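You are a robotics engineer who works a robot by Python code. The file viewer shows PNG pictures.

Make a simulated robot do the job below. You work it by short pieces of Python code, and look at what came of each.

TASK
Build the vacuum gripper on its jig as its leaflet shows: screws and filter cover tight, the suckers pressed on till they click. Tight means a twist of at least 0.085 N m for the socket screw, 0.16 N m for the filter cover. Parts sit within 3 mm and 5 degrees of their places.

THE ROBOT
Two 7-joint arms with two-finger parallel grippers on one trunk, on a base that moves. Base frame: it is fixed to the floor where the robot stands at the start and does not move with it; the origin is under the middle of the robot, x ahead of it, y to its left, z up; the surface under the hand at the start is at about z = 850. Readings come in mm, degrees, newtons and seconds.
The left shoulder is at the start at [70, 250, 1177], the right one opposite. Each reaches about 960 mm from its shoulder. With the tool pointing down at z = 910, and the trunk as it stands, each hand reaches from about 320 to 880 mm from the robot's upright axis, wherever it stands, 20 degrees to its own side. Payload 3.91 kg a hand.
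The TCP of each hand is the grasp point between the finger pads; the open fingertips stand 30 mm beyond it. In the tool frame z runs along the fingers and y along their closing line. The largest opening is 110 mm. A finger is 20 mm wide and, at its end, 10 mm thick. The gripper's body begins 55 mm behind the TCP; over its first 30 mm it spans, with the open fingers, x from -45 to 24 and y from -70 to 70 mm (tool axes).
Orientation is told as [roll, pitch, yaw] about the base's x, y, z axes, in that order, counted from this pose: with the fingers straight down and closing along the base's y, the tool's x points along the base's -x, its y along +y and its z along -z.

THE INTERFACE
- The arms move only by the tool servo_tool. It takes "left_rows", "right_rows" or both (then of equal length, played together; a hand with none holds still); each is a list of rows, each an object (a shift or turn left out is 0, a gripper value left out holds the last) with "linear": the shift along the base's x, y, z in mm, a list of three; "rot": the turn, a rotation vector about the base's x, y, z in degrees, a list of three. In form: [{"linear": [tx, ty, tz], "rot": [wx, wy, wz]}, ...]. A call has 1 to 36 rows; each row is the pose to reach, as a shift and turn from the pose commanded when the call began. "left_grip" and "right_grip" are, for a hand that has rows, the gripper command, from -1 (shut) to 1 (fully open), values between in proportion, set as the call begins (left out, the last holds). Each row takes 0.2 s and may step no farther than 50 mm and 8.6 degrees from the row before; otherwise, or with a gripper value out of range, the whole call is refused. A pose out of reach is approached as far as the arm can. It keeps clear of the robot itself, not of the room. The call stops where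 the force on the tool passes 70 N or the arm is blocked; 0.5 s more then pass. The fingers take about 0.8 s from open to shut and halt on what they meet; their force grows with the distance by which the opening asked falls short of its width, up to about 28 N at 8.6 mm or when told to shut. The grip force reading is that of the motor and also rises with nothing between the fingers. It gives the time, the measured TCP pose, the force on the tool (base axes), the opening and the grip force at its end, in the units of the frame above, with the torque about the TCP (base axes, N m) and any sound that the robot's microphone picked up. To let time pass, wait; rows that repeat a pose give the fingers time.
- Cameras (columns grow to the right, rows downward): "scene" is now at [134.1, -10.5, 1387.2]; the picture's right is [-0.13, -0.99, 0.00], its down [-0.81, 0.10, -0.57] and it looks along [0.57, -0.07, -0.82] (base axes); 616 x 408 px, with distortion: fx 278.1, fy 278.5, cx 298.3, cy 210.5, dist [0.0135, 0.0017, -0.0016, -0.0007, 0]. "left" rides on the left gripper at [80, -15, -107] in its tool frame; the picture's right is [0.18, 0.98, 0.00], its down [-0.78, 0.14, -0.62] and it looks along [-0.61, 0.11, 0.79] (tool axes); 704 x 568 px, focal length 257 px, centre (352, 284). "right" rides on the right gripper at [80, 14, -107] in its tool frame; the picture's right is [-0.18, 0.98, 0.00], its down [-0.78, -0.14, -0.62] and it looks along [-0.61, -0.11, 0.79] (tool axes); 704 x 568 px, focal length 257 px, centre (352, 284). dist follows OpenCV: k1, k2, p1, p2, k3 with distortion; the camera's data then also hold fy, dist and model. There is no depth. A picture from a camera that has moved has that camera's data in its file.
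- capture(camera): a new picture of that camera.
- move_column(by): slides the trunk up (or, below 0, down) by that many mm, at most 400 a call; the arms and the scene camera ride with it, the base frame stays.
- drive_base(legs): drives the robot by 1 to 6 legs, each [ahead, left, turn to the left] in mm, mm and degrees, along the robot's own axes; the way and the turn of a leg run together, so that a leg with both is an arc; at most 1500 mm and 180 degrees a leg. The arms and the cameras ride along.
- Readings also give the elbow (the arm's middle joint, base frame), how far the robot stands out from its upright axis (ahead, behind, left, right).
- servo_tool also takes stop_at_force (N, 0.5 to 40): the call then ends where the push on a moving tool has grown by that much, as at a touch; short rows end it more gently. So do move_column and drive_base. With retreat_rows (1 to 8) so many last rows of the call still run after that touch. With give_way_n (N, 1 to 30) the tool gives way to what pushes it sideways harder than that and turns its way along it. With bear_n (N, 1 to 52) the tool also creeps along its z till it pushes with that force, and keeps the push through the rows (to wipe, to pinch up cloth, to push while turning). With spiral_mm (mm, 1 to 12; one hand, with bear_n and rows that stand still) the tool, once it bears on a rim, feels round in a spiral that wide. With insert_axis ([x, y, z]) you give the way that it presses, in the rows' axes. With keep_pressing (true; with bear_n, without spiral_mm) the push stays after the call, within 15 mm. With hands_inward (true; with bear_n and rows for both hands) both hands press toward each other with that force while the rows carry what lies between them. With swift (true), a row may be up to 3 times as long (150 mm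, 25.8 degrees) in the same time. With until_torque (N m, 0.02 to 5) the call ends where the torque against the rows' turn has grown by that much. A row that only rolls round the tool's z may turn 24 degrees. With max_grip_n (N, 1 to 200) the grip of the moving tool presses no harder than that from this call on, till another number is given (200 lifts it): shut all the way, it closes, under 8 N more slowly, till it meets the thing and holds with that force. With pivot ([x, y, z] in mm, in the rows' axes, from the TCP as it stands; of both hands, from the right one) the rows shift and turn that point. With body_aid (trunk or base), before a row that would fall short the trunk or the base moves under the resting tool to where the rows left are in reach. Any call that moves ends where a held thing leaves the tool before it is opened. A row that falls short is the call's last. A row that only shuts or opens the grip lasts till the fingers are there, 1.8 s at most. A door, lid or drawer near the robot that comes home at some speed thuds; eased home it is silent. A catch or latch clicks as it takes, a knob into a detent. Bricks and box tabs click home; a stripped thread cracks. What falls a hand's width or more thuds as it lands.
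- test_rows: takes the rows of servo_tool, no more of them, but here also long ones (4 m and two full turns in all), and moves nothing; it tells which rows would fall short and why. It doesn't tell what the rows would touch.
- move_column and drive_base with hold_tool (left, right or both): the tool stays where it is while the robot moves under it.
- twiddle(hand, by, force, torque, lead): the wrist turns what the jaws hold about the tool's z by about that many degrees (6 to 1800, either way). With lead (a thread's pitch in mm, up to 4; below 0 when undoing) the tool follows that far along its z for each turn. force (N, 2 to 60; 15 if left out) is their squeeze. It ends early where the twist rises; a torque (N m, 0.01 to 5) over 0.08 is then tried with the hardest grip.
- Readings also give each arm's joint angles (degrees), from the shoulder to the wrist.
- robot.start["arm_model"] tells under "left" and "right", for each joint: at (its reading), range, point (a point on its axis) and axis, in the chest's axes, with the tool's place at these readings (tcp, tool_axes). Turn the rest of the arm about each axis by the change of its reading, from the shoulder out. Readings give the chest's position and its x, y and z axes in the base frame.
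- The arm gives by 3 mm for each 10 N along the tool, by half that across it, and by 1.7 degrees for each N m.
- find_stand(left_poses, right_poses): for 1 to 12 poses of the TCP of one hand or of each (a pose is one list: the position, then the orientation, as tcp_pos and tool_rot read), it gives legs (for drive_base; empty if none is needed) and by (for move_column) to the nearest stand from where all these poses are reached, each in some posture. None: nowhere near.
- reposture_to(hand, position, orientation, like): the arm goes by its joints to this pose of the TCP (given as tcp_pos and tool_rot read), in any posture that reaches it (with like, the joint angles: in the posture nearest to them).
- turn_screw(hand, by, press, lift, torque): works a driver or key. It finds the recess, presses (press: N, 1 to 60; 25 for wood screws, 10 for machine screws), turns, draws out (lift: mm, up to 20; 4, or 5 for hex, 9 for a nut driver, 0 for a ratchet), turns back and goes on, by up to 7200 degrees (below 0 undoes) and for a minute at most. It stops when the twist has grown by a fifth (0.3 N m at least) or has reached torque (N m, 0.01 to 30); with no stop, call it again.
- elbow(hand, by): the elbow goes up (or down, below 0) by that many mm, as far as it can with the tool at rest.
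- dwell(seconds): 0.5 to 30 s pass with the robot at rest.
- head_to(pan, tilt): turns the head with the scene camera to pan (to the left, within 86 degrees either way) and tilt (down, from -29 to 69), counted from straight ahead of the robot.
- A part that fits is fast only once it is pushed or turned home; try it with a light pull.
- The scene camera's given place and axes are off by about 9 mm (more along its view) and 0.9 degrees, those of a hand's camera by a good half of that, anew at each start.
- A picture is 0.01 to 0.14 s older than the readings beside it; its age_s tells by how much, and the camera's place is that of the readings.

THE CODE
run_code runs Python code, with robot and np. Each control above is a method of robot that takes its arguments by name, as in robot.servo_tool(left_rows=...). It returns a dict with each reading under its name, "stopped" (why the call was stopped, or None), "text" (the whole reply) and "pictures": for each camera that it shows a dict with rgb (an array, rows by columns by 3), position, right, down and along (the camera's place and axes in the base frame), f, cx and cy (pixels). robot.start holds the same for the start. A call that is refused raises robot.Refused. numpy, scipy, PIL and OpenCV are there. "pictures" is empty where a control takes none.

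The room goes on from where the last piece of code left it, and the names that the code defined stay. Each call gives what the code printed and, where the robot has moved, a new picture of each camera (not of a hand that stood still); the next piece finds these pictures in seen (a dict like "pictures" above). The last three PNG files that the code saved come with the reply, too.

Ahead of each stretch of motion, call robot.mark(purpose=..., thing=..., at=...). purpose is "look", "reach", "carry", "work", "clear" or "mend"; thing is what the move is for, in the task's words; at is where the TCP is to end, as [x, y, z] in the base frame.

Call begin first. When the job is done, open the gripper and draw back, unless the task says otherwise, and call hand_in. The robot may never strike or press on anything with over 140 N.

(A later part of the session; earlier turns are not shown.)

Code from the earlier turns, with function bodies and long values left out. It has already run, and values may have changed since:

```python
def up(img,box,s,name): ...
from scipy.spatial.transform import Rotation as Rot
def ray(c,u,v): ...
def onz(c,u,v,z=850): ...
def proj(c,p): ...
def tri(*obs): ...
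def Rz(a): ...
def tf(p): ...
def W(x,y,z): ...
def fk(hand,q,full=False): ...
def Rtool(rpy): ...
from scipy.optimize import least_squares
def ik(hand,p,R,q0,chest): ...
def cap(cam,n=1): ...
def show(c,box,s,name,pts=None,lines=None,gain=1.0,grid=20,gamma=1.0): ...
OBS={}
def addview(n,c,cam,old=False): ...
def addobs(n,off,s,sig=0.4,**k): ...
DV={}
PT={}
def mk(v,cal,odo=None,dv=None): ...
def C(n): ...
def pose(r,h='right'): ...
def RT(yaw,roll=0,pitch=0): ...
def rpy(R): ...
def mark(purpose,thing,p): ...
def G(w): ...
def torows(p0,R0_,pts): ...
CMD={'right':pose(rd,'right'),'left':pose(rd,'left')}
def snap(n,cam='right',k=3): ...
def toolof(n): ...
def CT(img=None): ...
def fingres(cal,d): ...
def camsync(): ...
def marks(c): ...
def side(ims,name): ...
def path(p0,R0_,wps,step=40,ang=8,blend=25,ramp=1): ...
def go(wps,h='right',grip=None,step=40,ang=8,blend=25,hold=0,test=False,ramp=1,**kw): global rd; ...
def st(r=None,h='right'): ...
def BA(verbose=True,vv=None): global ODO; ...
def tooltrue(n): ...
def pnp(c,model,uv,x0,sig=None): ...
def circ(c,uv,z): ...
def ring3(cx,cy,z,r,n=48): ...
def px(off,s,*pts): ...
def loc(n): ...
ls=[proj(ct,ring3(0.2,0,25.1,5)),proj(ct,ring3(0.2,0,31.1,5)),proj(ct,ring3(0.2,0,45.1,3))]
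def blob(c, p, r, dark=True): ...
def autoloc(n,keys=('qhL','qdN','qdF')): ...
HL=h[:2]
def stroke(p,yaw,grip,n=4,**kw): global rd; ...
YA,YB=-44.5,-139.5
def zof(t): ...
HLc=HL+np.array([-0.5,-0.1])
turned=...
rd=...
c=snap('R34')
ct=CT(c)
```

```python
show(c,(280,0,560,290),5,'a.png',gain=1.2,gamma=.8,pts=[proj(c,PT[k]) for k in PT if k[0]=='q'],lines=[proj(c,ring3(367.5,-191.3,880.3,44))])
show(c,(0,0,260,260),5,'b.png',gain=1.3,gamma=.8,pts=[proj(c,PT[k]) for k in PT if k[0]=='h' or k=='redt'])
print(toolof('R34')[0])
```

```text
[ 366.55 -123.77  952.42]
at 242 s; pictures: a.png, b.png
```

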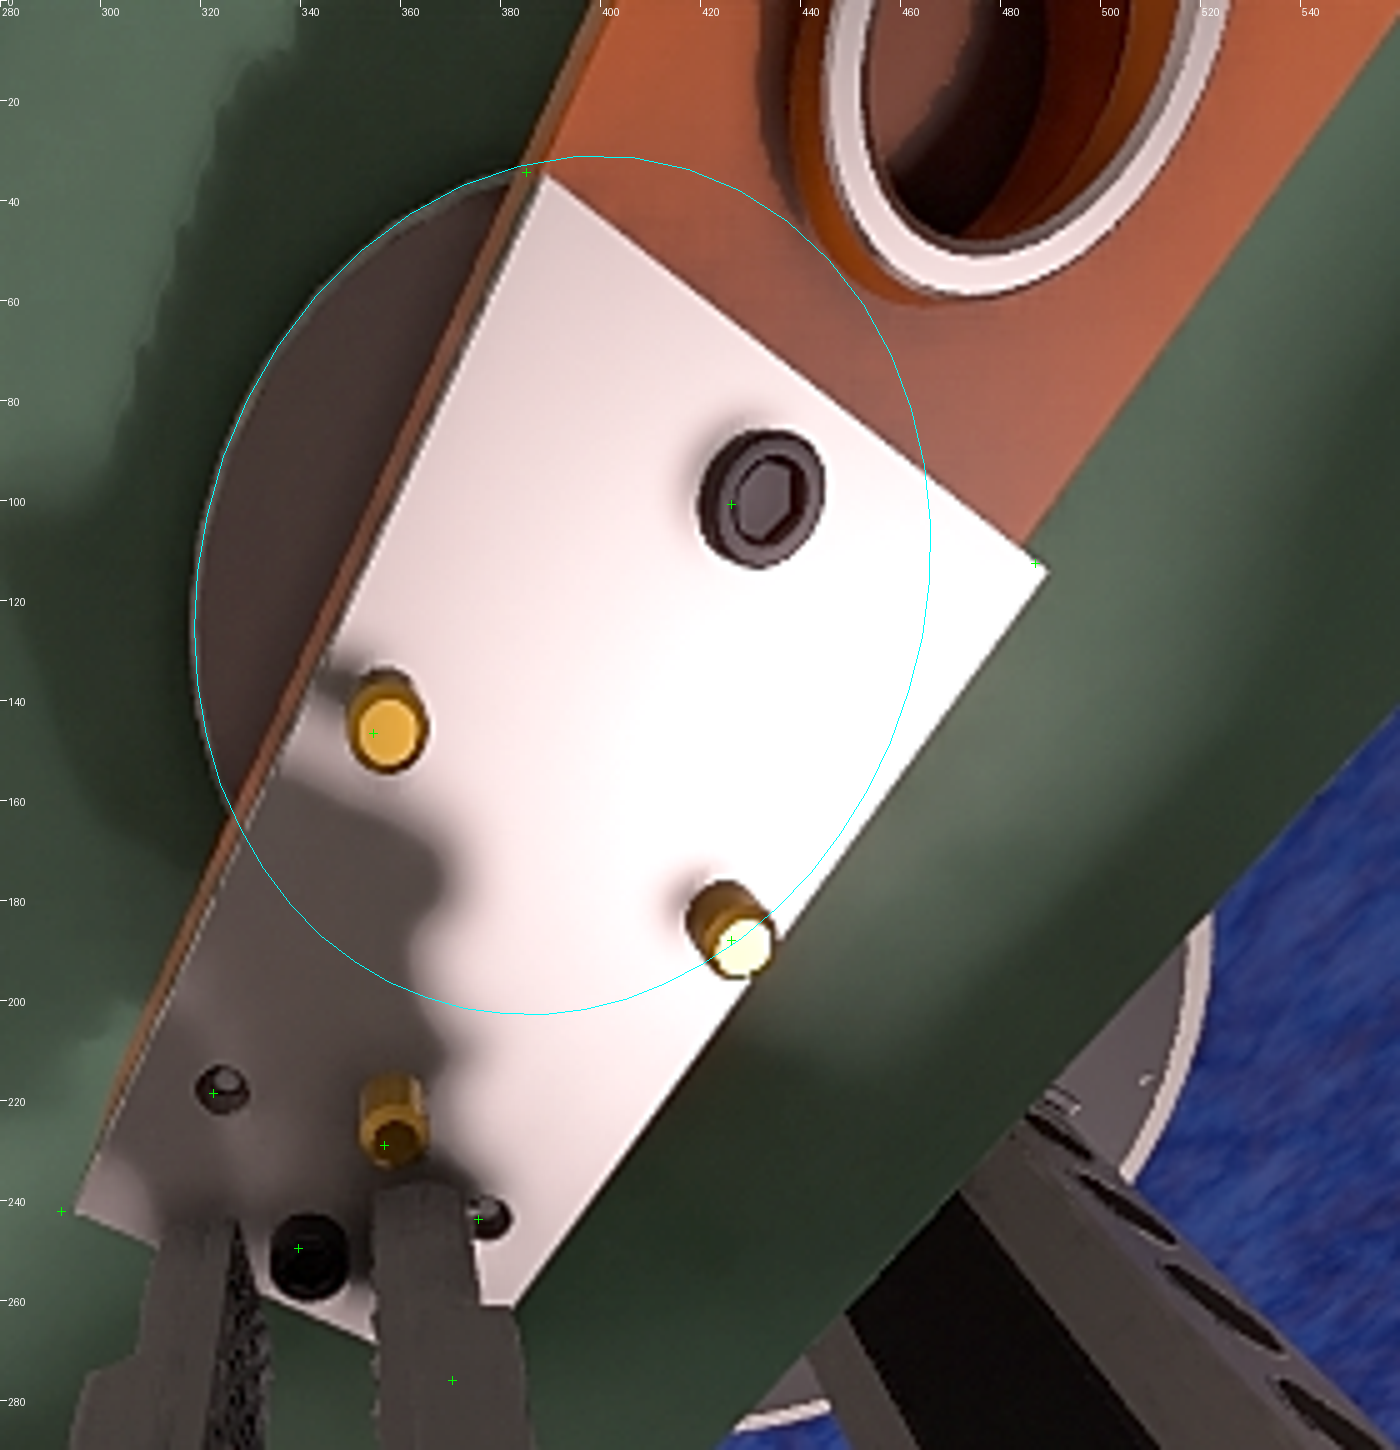

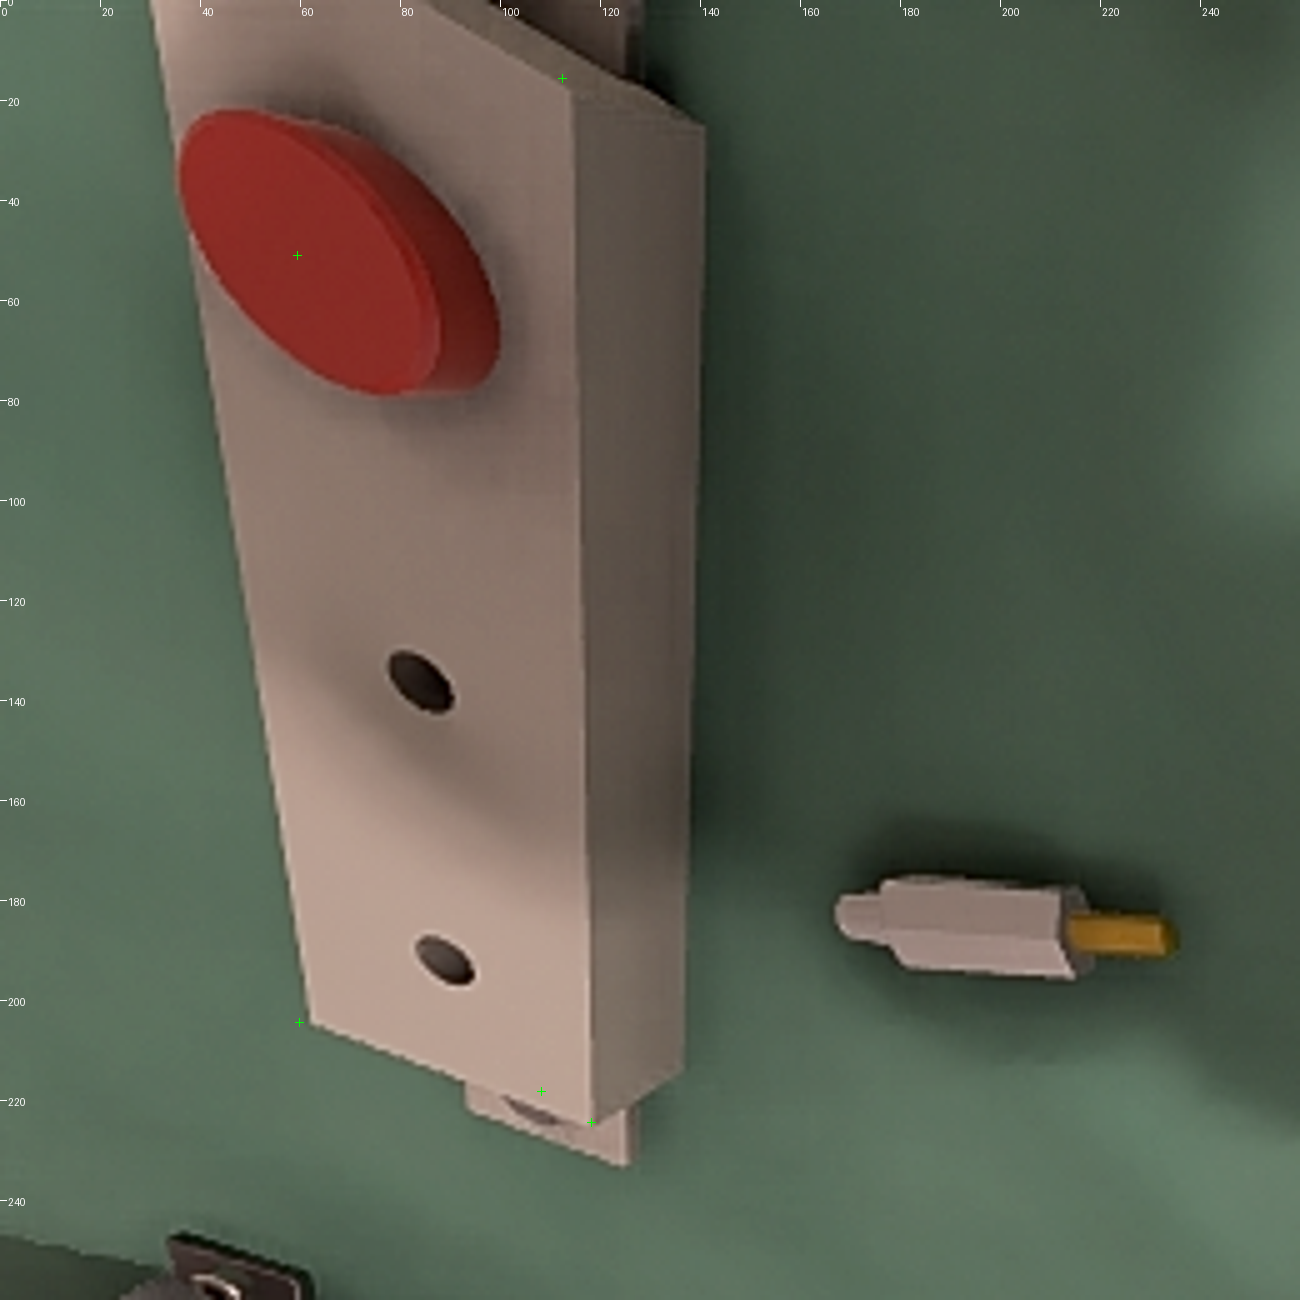

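```python
addobs('R34',(0,0),5,hNR=(572,91),hFL=(310,1022),hNL=(593,1126))
p,R=loc('R34');c=C('R34')
h2=onz(c,342,253.4,926.1);print(h2)
CMD['right']=(p,R)
mark('mend','second socket screw, wrist unwound',[h2[0],h2[1],952.2])
pts=[(np.array([p[0],p[1],959]),R),(np.array([h2[0],h2[1],965]),RT(-232.4))]+[(np.array([h2[0],h2[1],965]),RT(y)) for y in np.linspace(-232.4,-52,9)[1:]]+[(np.array([h2[0],h2[1],959]),RT(-48))]
rd=robot.servo_tool(right_rows=torows(p,R,pts),right_grip=G(16));CMD['right']=pts[-1];st()
c=snap('R35');ct=CT(c);print(toolof('R35')[0])
side([show(ct,(320,222,370,275),14,None,gain=2,gamma=.6,lines=[proj(ct,ring3(0,0,33,5))]),show(ct,(320,222,370,275),14,None,gain=2,gamma=.6)],'a.png')
```

```text
R34 rms px 0.49 dv [-0.01 -0.04  0.01  0.16 -0.67  0.79] tool [ 366.77 -124.46  953.18] [  0.54  -0.37 127.63] cmd [ 369.41 -124.48  951.95] [  0.    0.  -44.5]
[ 368.93 -126.3   926.1 ]
t 244.6 right p [ 370.03 -124.79  957.7 ] rpy [ -0.1  -0.1 -47.4] F [ 0.59 -0.15 -0.1 ] M [ 0.01 -0.02  0.01] w 15.4 gf 0.1 q [75.6, 40.6, -92.0, 135.0, -105.9, 89.9, -38.0] chest [5.5, 0.5, 1235.3] stop None
[ 369.55 -124.08  956.73]
at 245 s; pictures: scene, right, a.png
```

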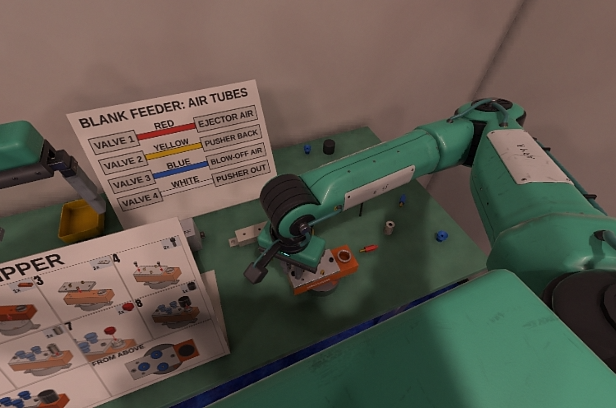

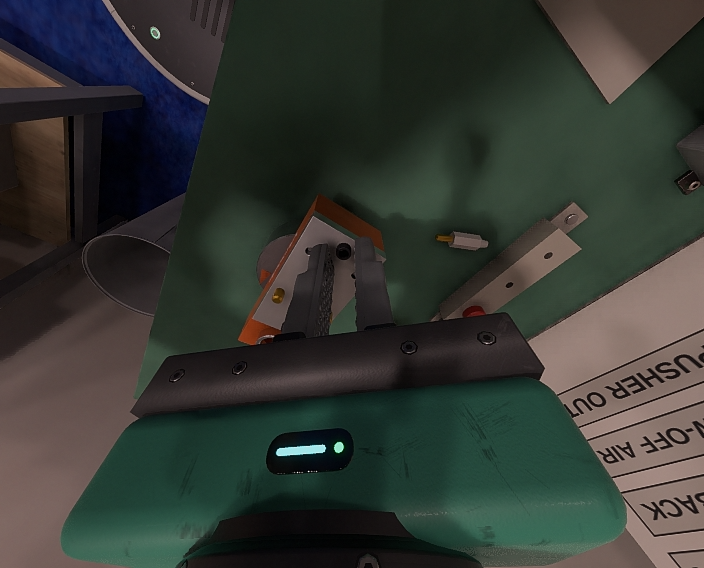

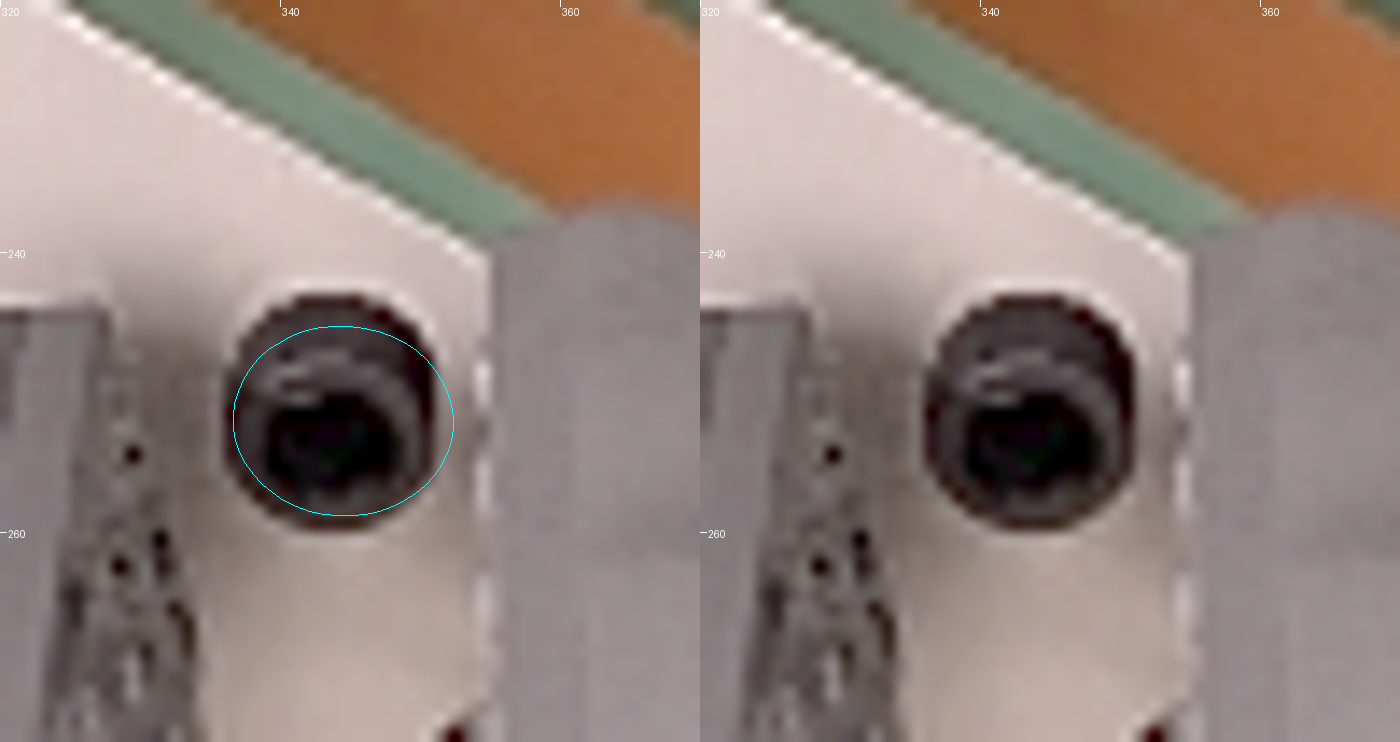

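```python
CMD['right']=(np.array([369.6,-124.5,957.3]),RT(-47.6))
q1_=CMD['right'][0]+RT(-47.6)@np.array([0,-0.55,0]);q1_[2]=952.0
mark('work','second socket screw tightened',q1_)
go([(q1_,RT(-46))],step=6)
for i in range(5):
    stroke(q1_,-138,0,n=7,until_torque=0.095,max_grip_n=200)
    if rd['stopped'] or np.linalg.norm(rd['right_ft_force'])>10: break
    stroke(q1_,-46,15.5)
    if rd['stopped'] or np.linalg.norm(rd['right_ft_force'])>6: break
```

```text
t 245.1 right p [ 369.12 -126.36  951.6 ] rpy [ -0.2   0.  -46.1] F [ 0.52  0.43 -0.3 ] M [ 0.01 -0.03  0.05] w 15.4 gf 0.1 q [75.1, 40.7, -92.6, 134.8, -106.7, 89.5, -39.5] chest [5.5, 0.5, 1235.3] stop None
t 246.4 right p [ 370.49 -125.98  951.8 ] rpy [ -0.3   0.1 -58.8] F [ 0.4   1.14 -0.7 ] M [-0.01 -0.03 -0.09] w 8.5 gf 28.0 q [74.1, 40.8, -91.5, 134.7, -106.8, 90.1, -27.3] chest [5.6, 0.5, 1235.6] stop stopped in row 4 (right hand): the torque grew by the amount asked; the commanded pose is now the measured one
at 246 s; pictures: scene, right
```

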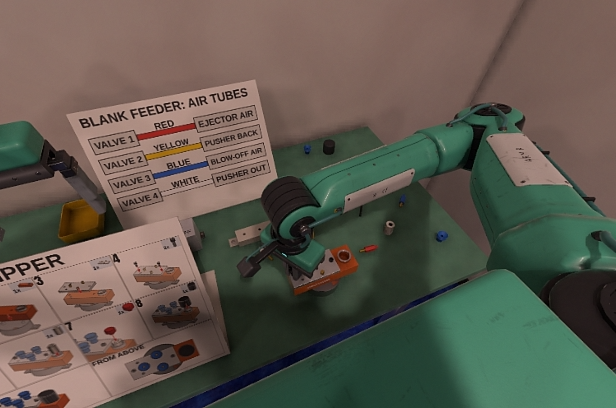

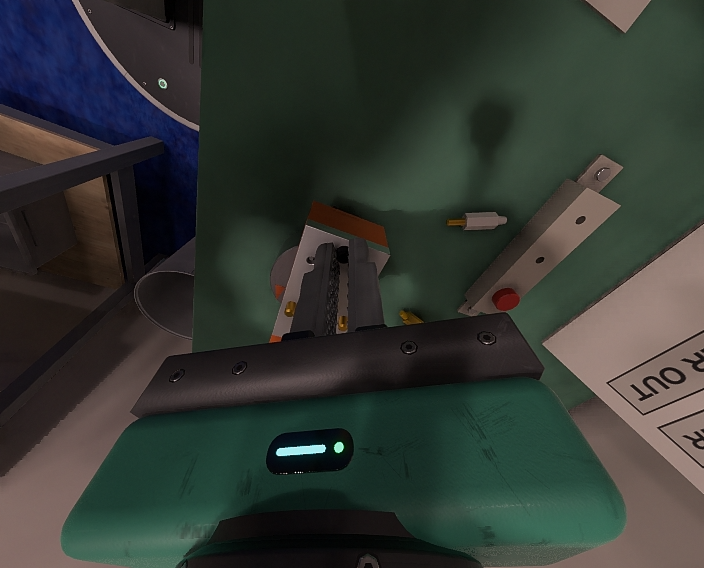

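```python
go([(q1_,RT(-118))],ang=8.3,ramp=1)
```

```text
t 248.6 right p [ 370.68 -125.3   952.  ] rpy [  -0.2   -0.2 -117.5] F [-0.03 -1.3  -0.1 ] M [-0.    0.02  0.07] w 8.5 gf 27.9 q [69.1, 40.6, -86.2, 134.6, -108.1, 94.0, 30.3] chest [5.6, 0.4, 1235.6] stop None
at 249 s; pictures: scene, right
```

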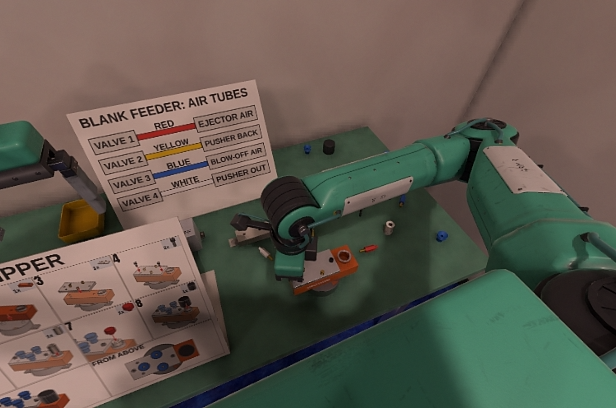

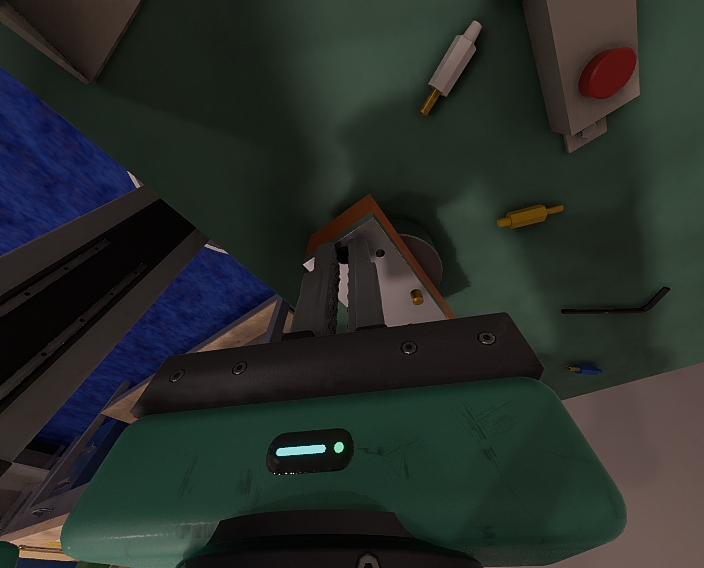

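```python
mark('clear','second socket screw',[q1_[0],q1_[1],972])
go([CMD['right']],grip=16)
ca=snap('R36')
mark('reach','sucker',[343.4,-517.4,890])
tg=[([q1_[0],q1_[1],976],None),([358,-300,972],RT(-104)),([343.4,-517.0,925],RT(-91))]
go(tg,step=42,blend=12,grip=42)
c=snap('R37');p,R=toolof('R37');print(p,rpy(R))
side([show(c,(310,205,380,285),10,None,gain=2,gamma=.7),show(C('R4'),(585,115,660,195),10,None,gain=2,gamma=.7)],'a.png')
side([show(C('R17'),(570,350,625,400),12,None,gain=2,gamma=.7),show(C('R6'),(25,365,85,415),12,None,gain=2.5,gamma=.7)],'b.png')
s=snap('S10','scene',4)
side([show(s,(270,230,380,310),10,None,gain=1.4),show(C('S8'),(425,220,460,255),16,None,gain=2)],'c.png')
```

```text
t 249.3 right p [ 370.42 -125.4   951.7 ] rpy [  -0.4    0.3 -117.6] F [-0.11  0.49 -0.7 ] M [-0.02 -0.    0.02] w 16.5 gf 0.0 q [69.0, 40.9, -86.1, 134.8, -108.3, 93.6, 30.2] chest [5.4, 0.5, 1235.6] stop None
t 252.7 right p [ 342.98 -518.2   924.2 ] rpy [ -0.2   0.2 -90.6] F [0.43 0.47 0.3 ] M [-0.01 -0.01 -0.02] w 42.7 gf 0.0 q [64.8, 99.9, -88.7, 123.7, -99.8, 68.1, -63.9] chest [3.3, 0.7, 1235.4] stop None
[ 343.18 -516.8   924.92] [ -0.22   0.09 -90.6 ]
at 253 s; pictures: scene, right, a.png, b.png, c.png
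```

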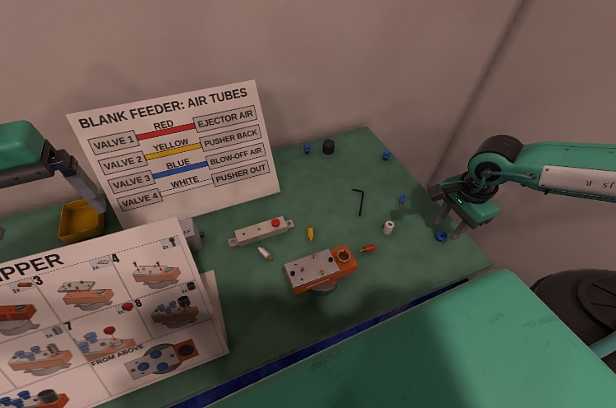

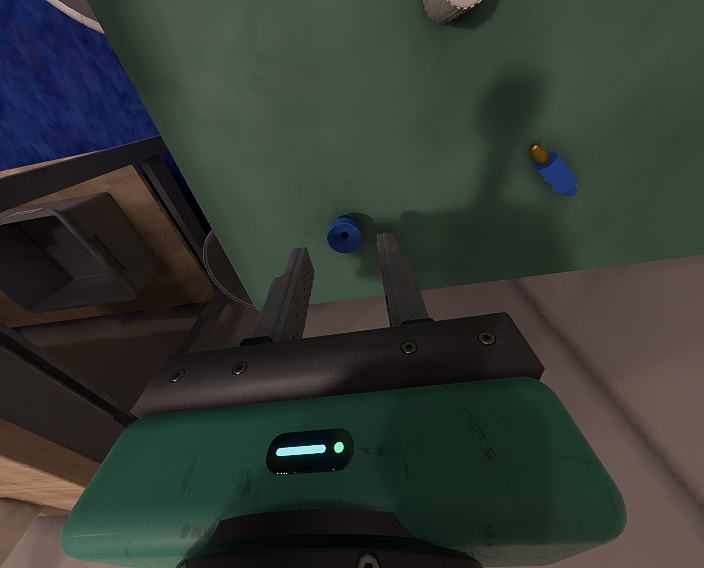

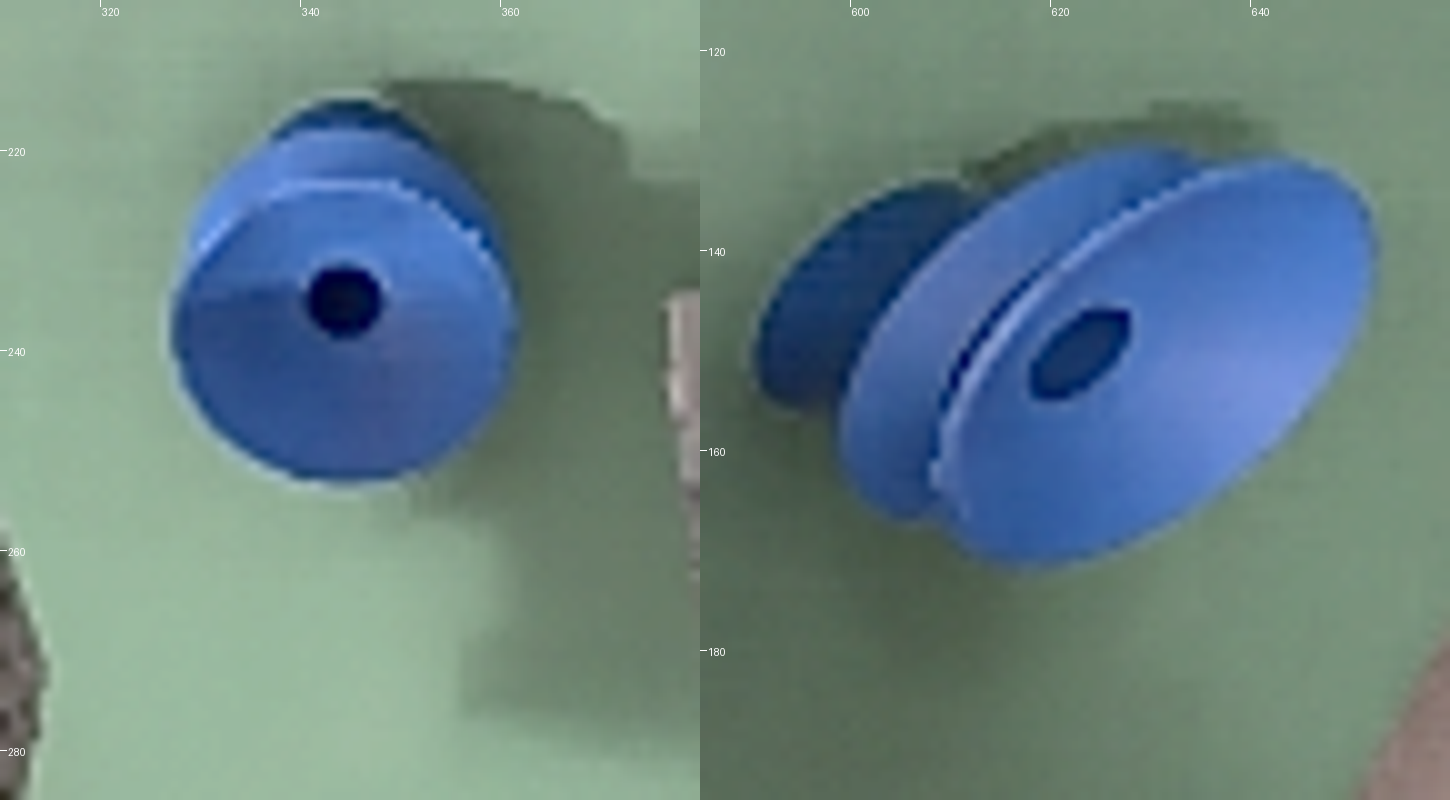

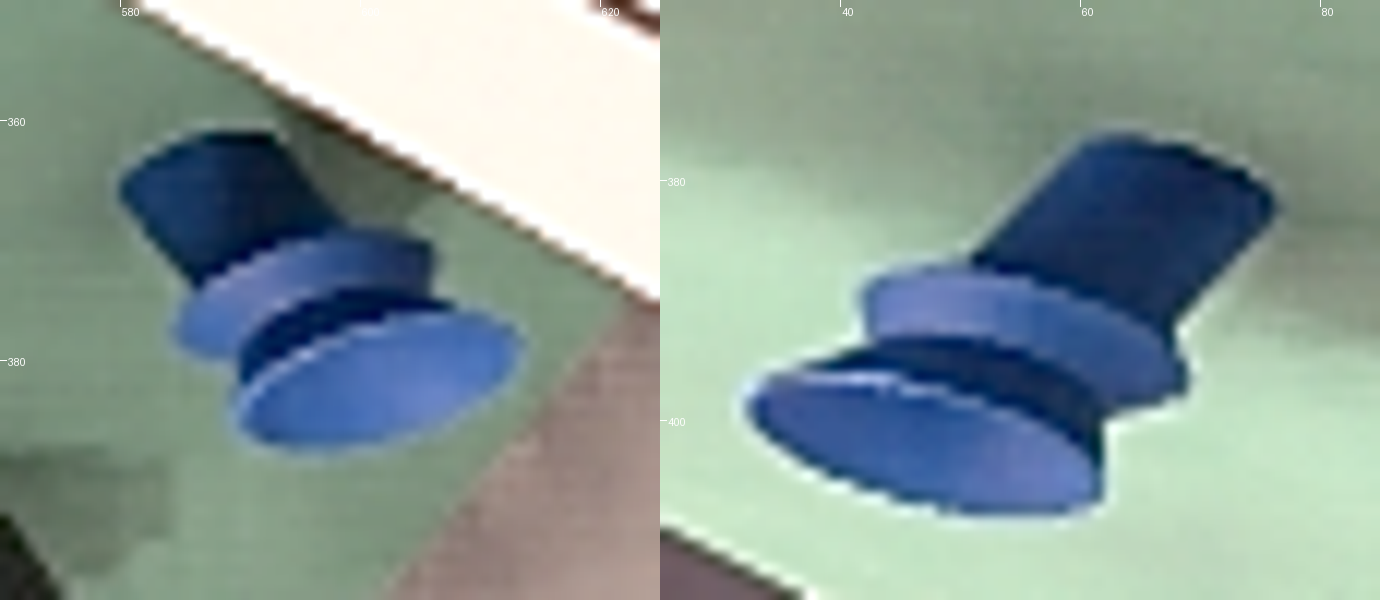

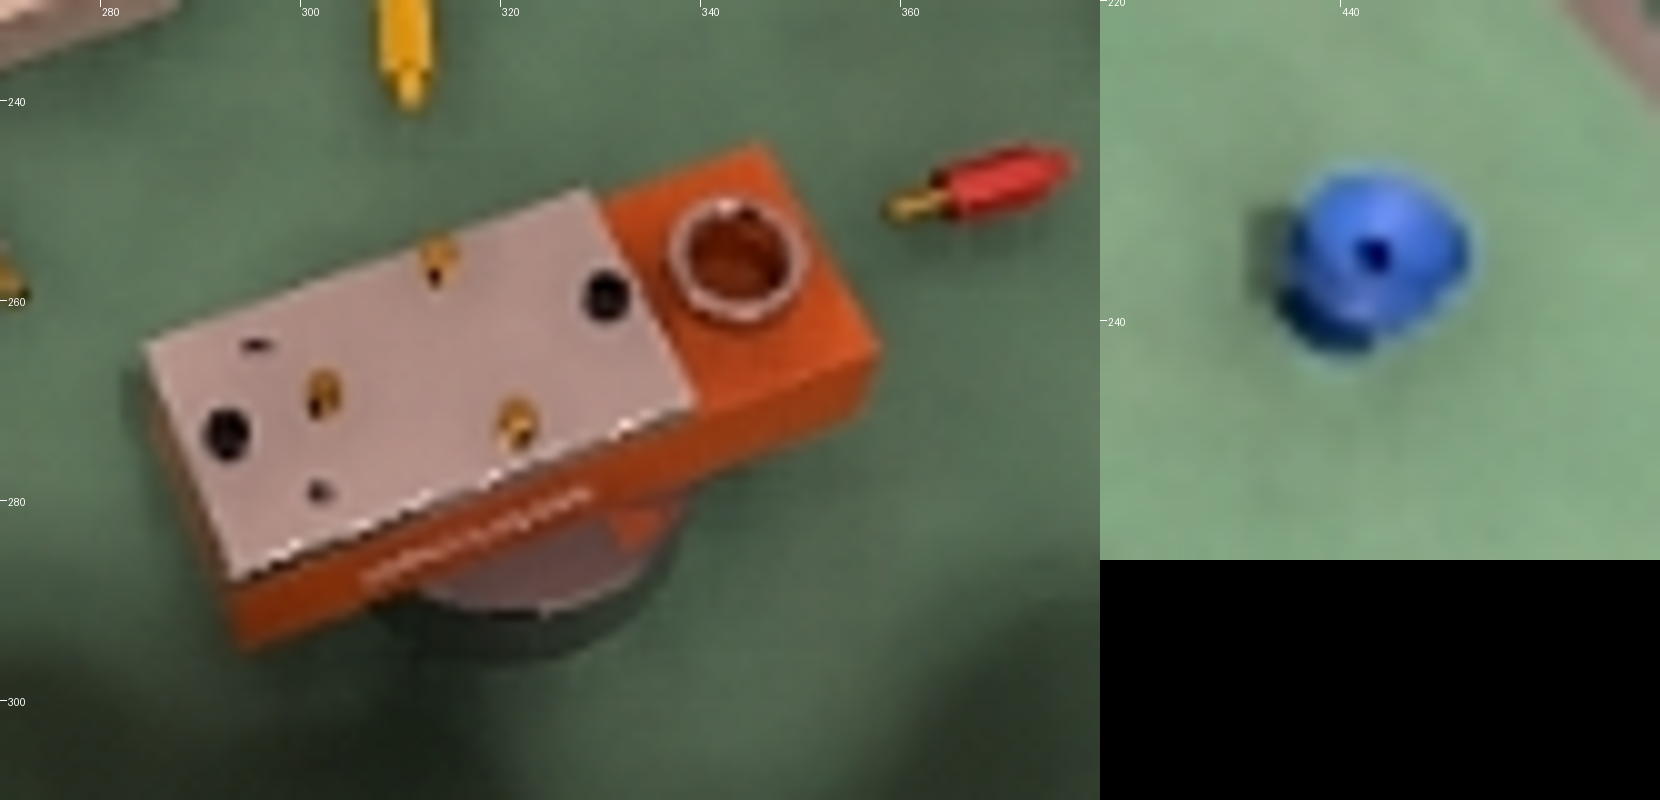

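```python
def ringfit(c,uv,xy,z0,r0):
    def f(x): return np.array([np.linalg.norm(onz(c,u,v,x[0])[:2]-xy) for u,v in uv])-x[1]
    s=least_squares(f,[z0,r0]);return s.x,s.fun.std()
c4=C('R4');o4=(585-70,115)
ax=onz(c4,*px(o4,10,(1080,355))[0],PT['sk1'][2]);print(PT['sk1'],ax)
print('rim',ringfit(c4,px(o4,10,(935,470),(970,372),(1050,272),(1150,197),(1280,157),(1360,195),(1378,260),(1330,375),(1230,485),(1120,555),(1020,569),(955,535)),ax[:2],872,12))
print('bellows',ringfit(c4,px(o4,10,(900,520),(850,485),(840,425),(870,335),(950,238),(1050,167),(1140,146)),ax[:2],863,11))
print('stem',ringfit(c4,px(o4,10,(790,408),(755,370),(770,300),(830,230),(920,183)),ax[:2],851,7))
o_=(310,205)
rim=px(o_,10,(170,335),(200,250),(260,197),(345,177),(430,195),(495,255),(518,325),(495,410),(430,465),(345,483),(260,465),(195,410))
for z in (869,871,873): print(z,circ(c,rim,z))
for z in (865,866,867,868): print(z,onz(c,*px(o_,10,(345,302))[0],z))
print('stem',circ(c,px(o_,10,(268,140),(300,112),(345,99),(395,110),(435,150)),850))
print(PT['sk3'])
```

```text
[ 787.26 -345.27  866.37] [ 787.23 -345.31  866.37]
rim (array([871.97,  12.14]), np.float64(0.16169608978067587))
bellows (array([862.56,  11.63]), np.float64(0.1359967321376473))
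stem (array([848.11,   7.42]), np.float64(0.09166432311815859))
869 (array([ 341.93, -519.28,   12.28]), np.float64(0.1449569639710485))
871 (array([ 342.21, -518.24,   12.13]), np.float64(0.14318635069293104))
873 (array([ 342.48, -517.2 ,   11.98]), np.float64(0.1414157374148268))
865 [ 341.99 -518.58  865.  ]
866 [ 342.12 -518.08  866.  ]
867 [ 342.26 -517.58  867.  ]
868 [ 342.39 -517.07  868.  ]
stem (array([ 342.36, -516.91,    7.29]), np.float64(0.03037500341370045))
[ 342.95 -517.22  867.48]
at 253 s; pictures: none, as the robot has not moved
```

```python
CMD['right']=toolof('R37')
sk=np.array([342.45,-517.1])
go([([sk[0],sk[1],908],RT(-91)),([sk[0],sk[1],889.5],None)],step=16,ramp=2,grip=36)
c0=snap('R38')
go([CMD['right']],grip=0)
c1=snap('R39');print(toolof('R39')[0])
def sklines(ct,x=0,y=0,zb=39.5): return [proj(ct,ring3(x,y,zb-23.6,12)),proj(ct,ring3(x,y,zb-18,2.7)),proj(ct,ring3(x,y,zb,7.3))]
side([show(CT(c0),(300,215,390,305),8,None,gain=2,gamma=.7,lines=sklines(CT())),show(CT(c1),(300,215,390,305),8,None,gain=2,gamma=.7,lines=sklines(CT()))],'a.png')
if 19<rd['right_grip_width']<26:
    mark('carry','sucker onto the near nipple',[347.5,-181.8,959.5])
    go([([sk[0],sk[1]+3,915],None),([346,-310,984],None),([347.5,-182,982],None)],step=38,ramp=3,blend=25)
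    p,R=autoloc('R40',('qdN','qdF'));c=C('R40')
    show(c,(270,90,450,310),6,'b.png',gain=1.3,gamma=.8,pts=[proj(c,PT[k]) for k in PT if k[0]=='q'],lines=sklines(CT()))
```

```text
t 254.0 right p [ 343.74 -517.23  889.5 ] rpy [  0.1   0.1 -91. ] F [ 0.11 -0.49  0.4 ] M [-0.01 -0.04 -0.05] w 36.4 gf 0.0 q [61.8, 97.8, -91.4, 121.9, -103.3, 63.1, -61.9] chest [3.3, 0.7, 1235.4] stop None
t 254.6 right p [ 343.85 -517.72  889.6 ] rpy [  0.    0.2 -90.9] F [1.25 0.1  1.1 ] M [-0.   -0.01  0.  ] w 22.0 gf 28.2 q [61.8, 97.8, -91.4, 121.8, -103.2, 63.1, -62.0] chest [3.2, 0.7, 1235.4] stop None
[ 342.25 -515.83  888.53]
t 258.2 right p [ 349.07 -182.45  982.6 ] rpy [  0.    0.1 -91. ] F [ 0.05  0.85 -0.2 ] M [ 0.04 -0.03  0.  ] w 22.0 gf 28.3 q [72.1, 51.7, -84.2, 142.0, -103.6, 93.4, 0.2] chest [3.5, 0.8, 1234.7] stop None
R40 rms px 0.18 dv [-0.   -0.02  0.02  0.75 -0.03  0.22] tool [ 349.29 -181.17  982.23] [  0.02   0.13 -90.97] cmd [ 347.5 -182.   982. ] [  0.   0. -91.]
at 258 s; pictures: scene, right, a.png, b.png
```

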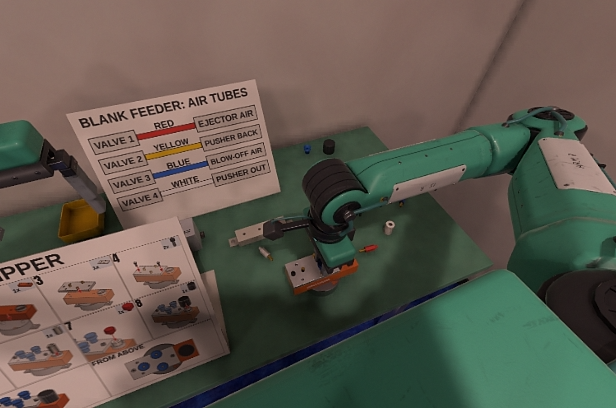

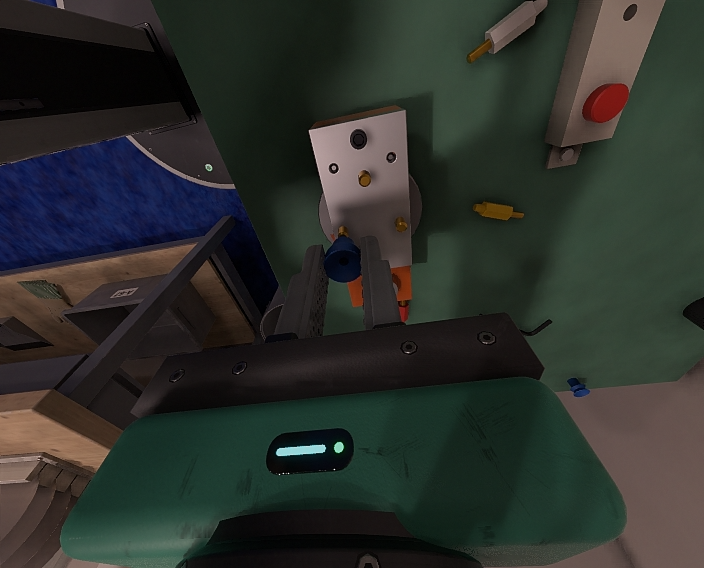

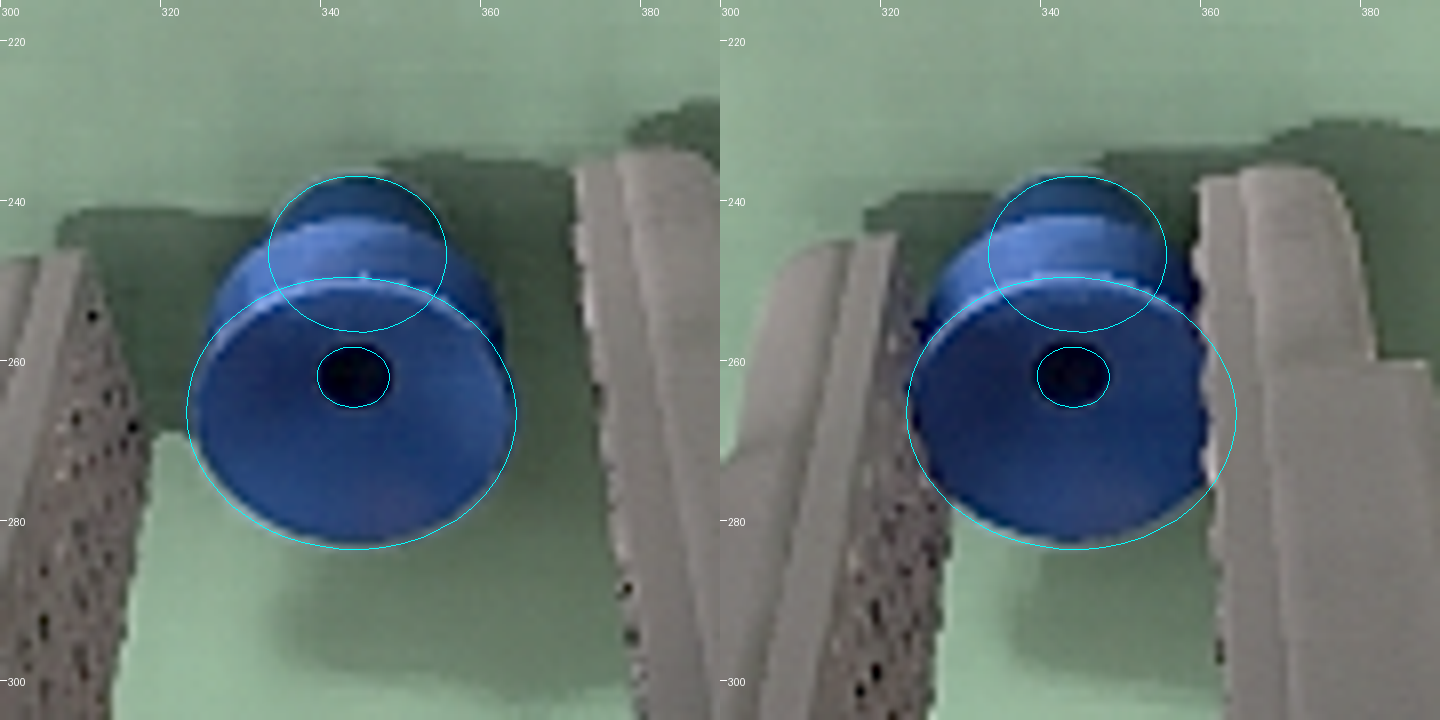

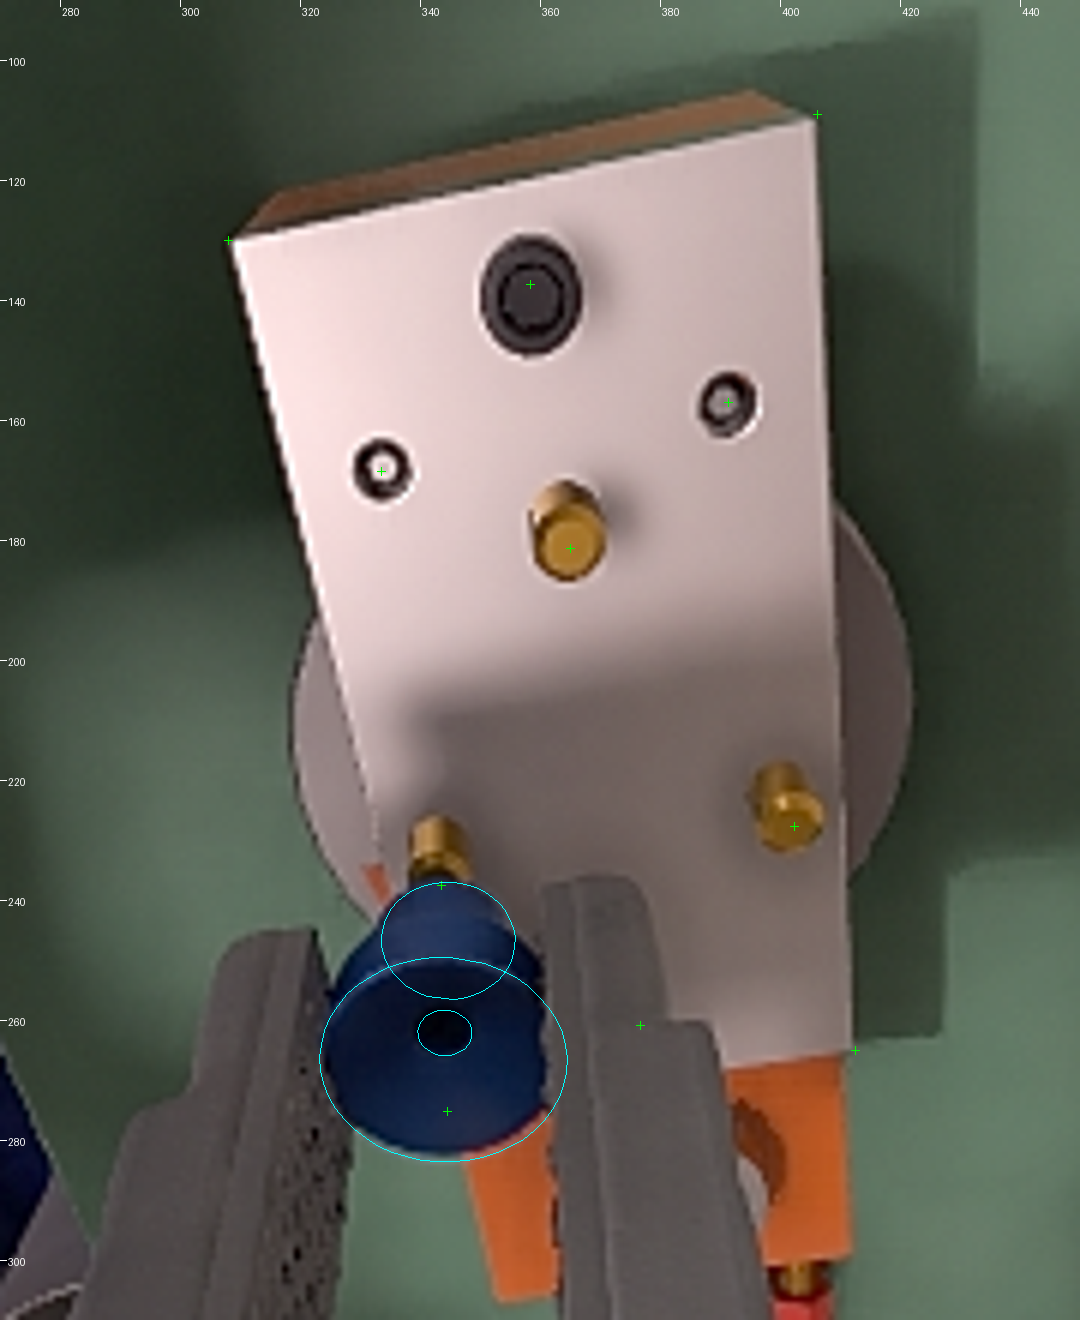

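```python
o_=(270,90)
# plate model about the middle between the screw holes, top face
QM=dict(NL=(-27.9,52.2,0),FL=(27.9,52.2,0),dN=(-18,29.3,0),dF=(18,29.3,0),n1=(0,21.3,10.2),nN=(-20.4,-13.8,10.2),nF=(20.4,-13.8,10.2),FR=(27.9,-52.4,0),NR=(-27.9,-52.4,0),sL=(0,43.25,6),sR=(0,-43.25,6),ring=(0,-76.0,0))
def platefit(c,off,s,**k):
    x=pnp(c,[QM[a] for a in k],px(off,s,*k.values()),[368.8,-167.7,920,0,0,-1.5],[5,5,.6,.15,.15,3])
    Q=Rot.from_euler('xyz',x[3:],degrees=True).as_matrix();return {a:Q@np.array(v)+x[:3] for a,v in QM.items()}
Q=platefit(c,o_,6,NL=(231,240),FL=(814,118),dN=(382,469),dF=(727,404),n1=(568,549),nF=(791,828),FR=(852,1053),sL=(531,297))
print(Q['nN'],onz(c,*px(o_,6,(437,813))[0],920),onz(c,*px(o_,6,(440,870))[0],927))
CMD['right']=(p,R)
nx=Q['nN'][:2]+np.array([0.2,-0.1])
mark('work','sucker pressed onto the near nipple',[nx[0],nx[1],959.5])
go([([nx[0],nx[1],976],RT(-91)),([nx[0],nx[1],972],None)],step=5,blend=2)
p1,R1_=autoloc('R41',('qdN','qdF'))
d=(nx-p1[:2]);print('left',d)
t=CMD['right'][0][:2]+d*0.8
go([([t[0],t[1],970],None),([t[0],t[1],955],None)],step=2.5,blend=0,hold=1,stop_at_force=17)
p,R=autoloc('R42',('qdN','qdF'));c=C('R42')
show(c,(270,120,450,310),6,'b.png',gain=1.5,gamma=.8,lines=sklines(CT()))
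```

```text
pnp [ 368.56 -167.87  919.34   -0.11   -0.03   -1.67] rms 0.23 sd [0.08 0.09 0.29 0.14 0.15 0.1 ]
[ 347.76 -181.05  929.56] [ 348.56 -176.33  920.  ] [ 348.2  -180.23  927.  ]
t 259.5 right p [ 347.55 -183.64  972.2 ] rpy [  0.    0.1 -91. ] F [-0.16 -0.37  0.1 ] M [ 0.   -0.02 -0.01] w 22.0 gf 27.9 q [70.8, 51.8, -85.2, 141.9, -105.7, 92.7, 0.0] chest [3.5, 0.8, 1234.7] stop None
R41 rms px 0.20 dv [-0.01  0.01  0.01 -0.14 -0.48  0.15] tool [ 348.   -181.35  972.34] [ -0.01   0.08 -91.01] cmd [ 347.96 -181.15  972.  ] [  0.   0. -91.]
left [-0.04  0.2 ]
t 261.9 right p [ 348.1  -181.91  960.  ] rpy [  0.5   0.2 -90.9] F [-3.57 -0.16  3.5 ] M [-0.01 -0.04 -0.01] w 22.0 gf 28.3 q [69.4, 51.7, -86.1, 141.4, -108.2, 92.1, -0.3] chest [2.8, 0.3, 1235.1] stop stopped in row 9 (right hand): the force on the tool changed by as much as was asked; the commanded pose now lies on the row's line, as far along as the tool got
   >> heard: snap
R42 rms px 0.12 dv [ 0.02  0.01  0.01 -0.16  0.77 -0.18] tool [ 348.04 -180.63  960.68] [  0.48   0.16 -90.87] cmd [ 348.2  -181.43  960.88] [  0.48   0.15 -90.88]
at 262 s; pictures: scene, right, b.png
```

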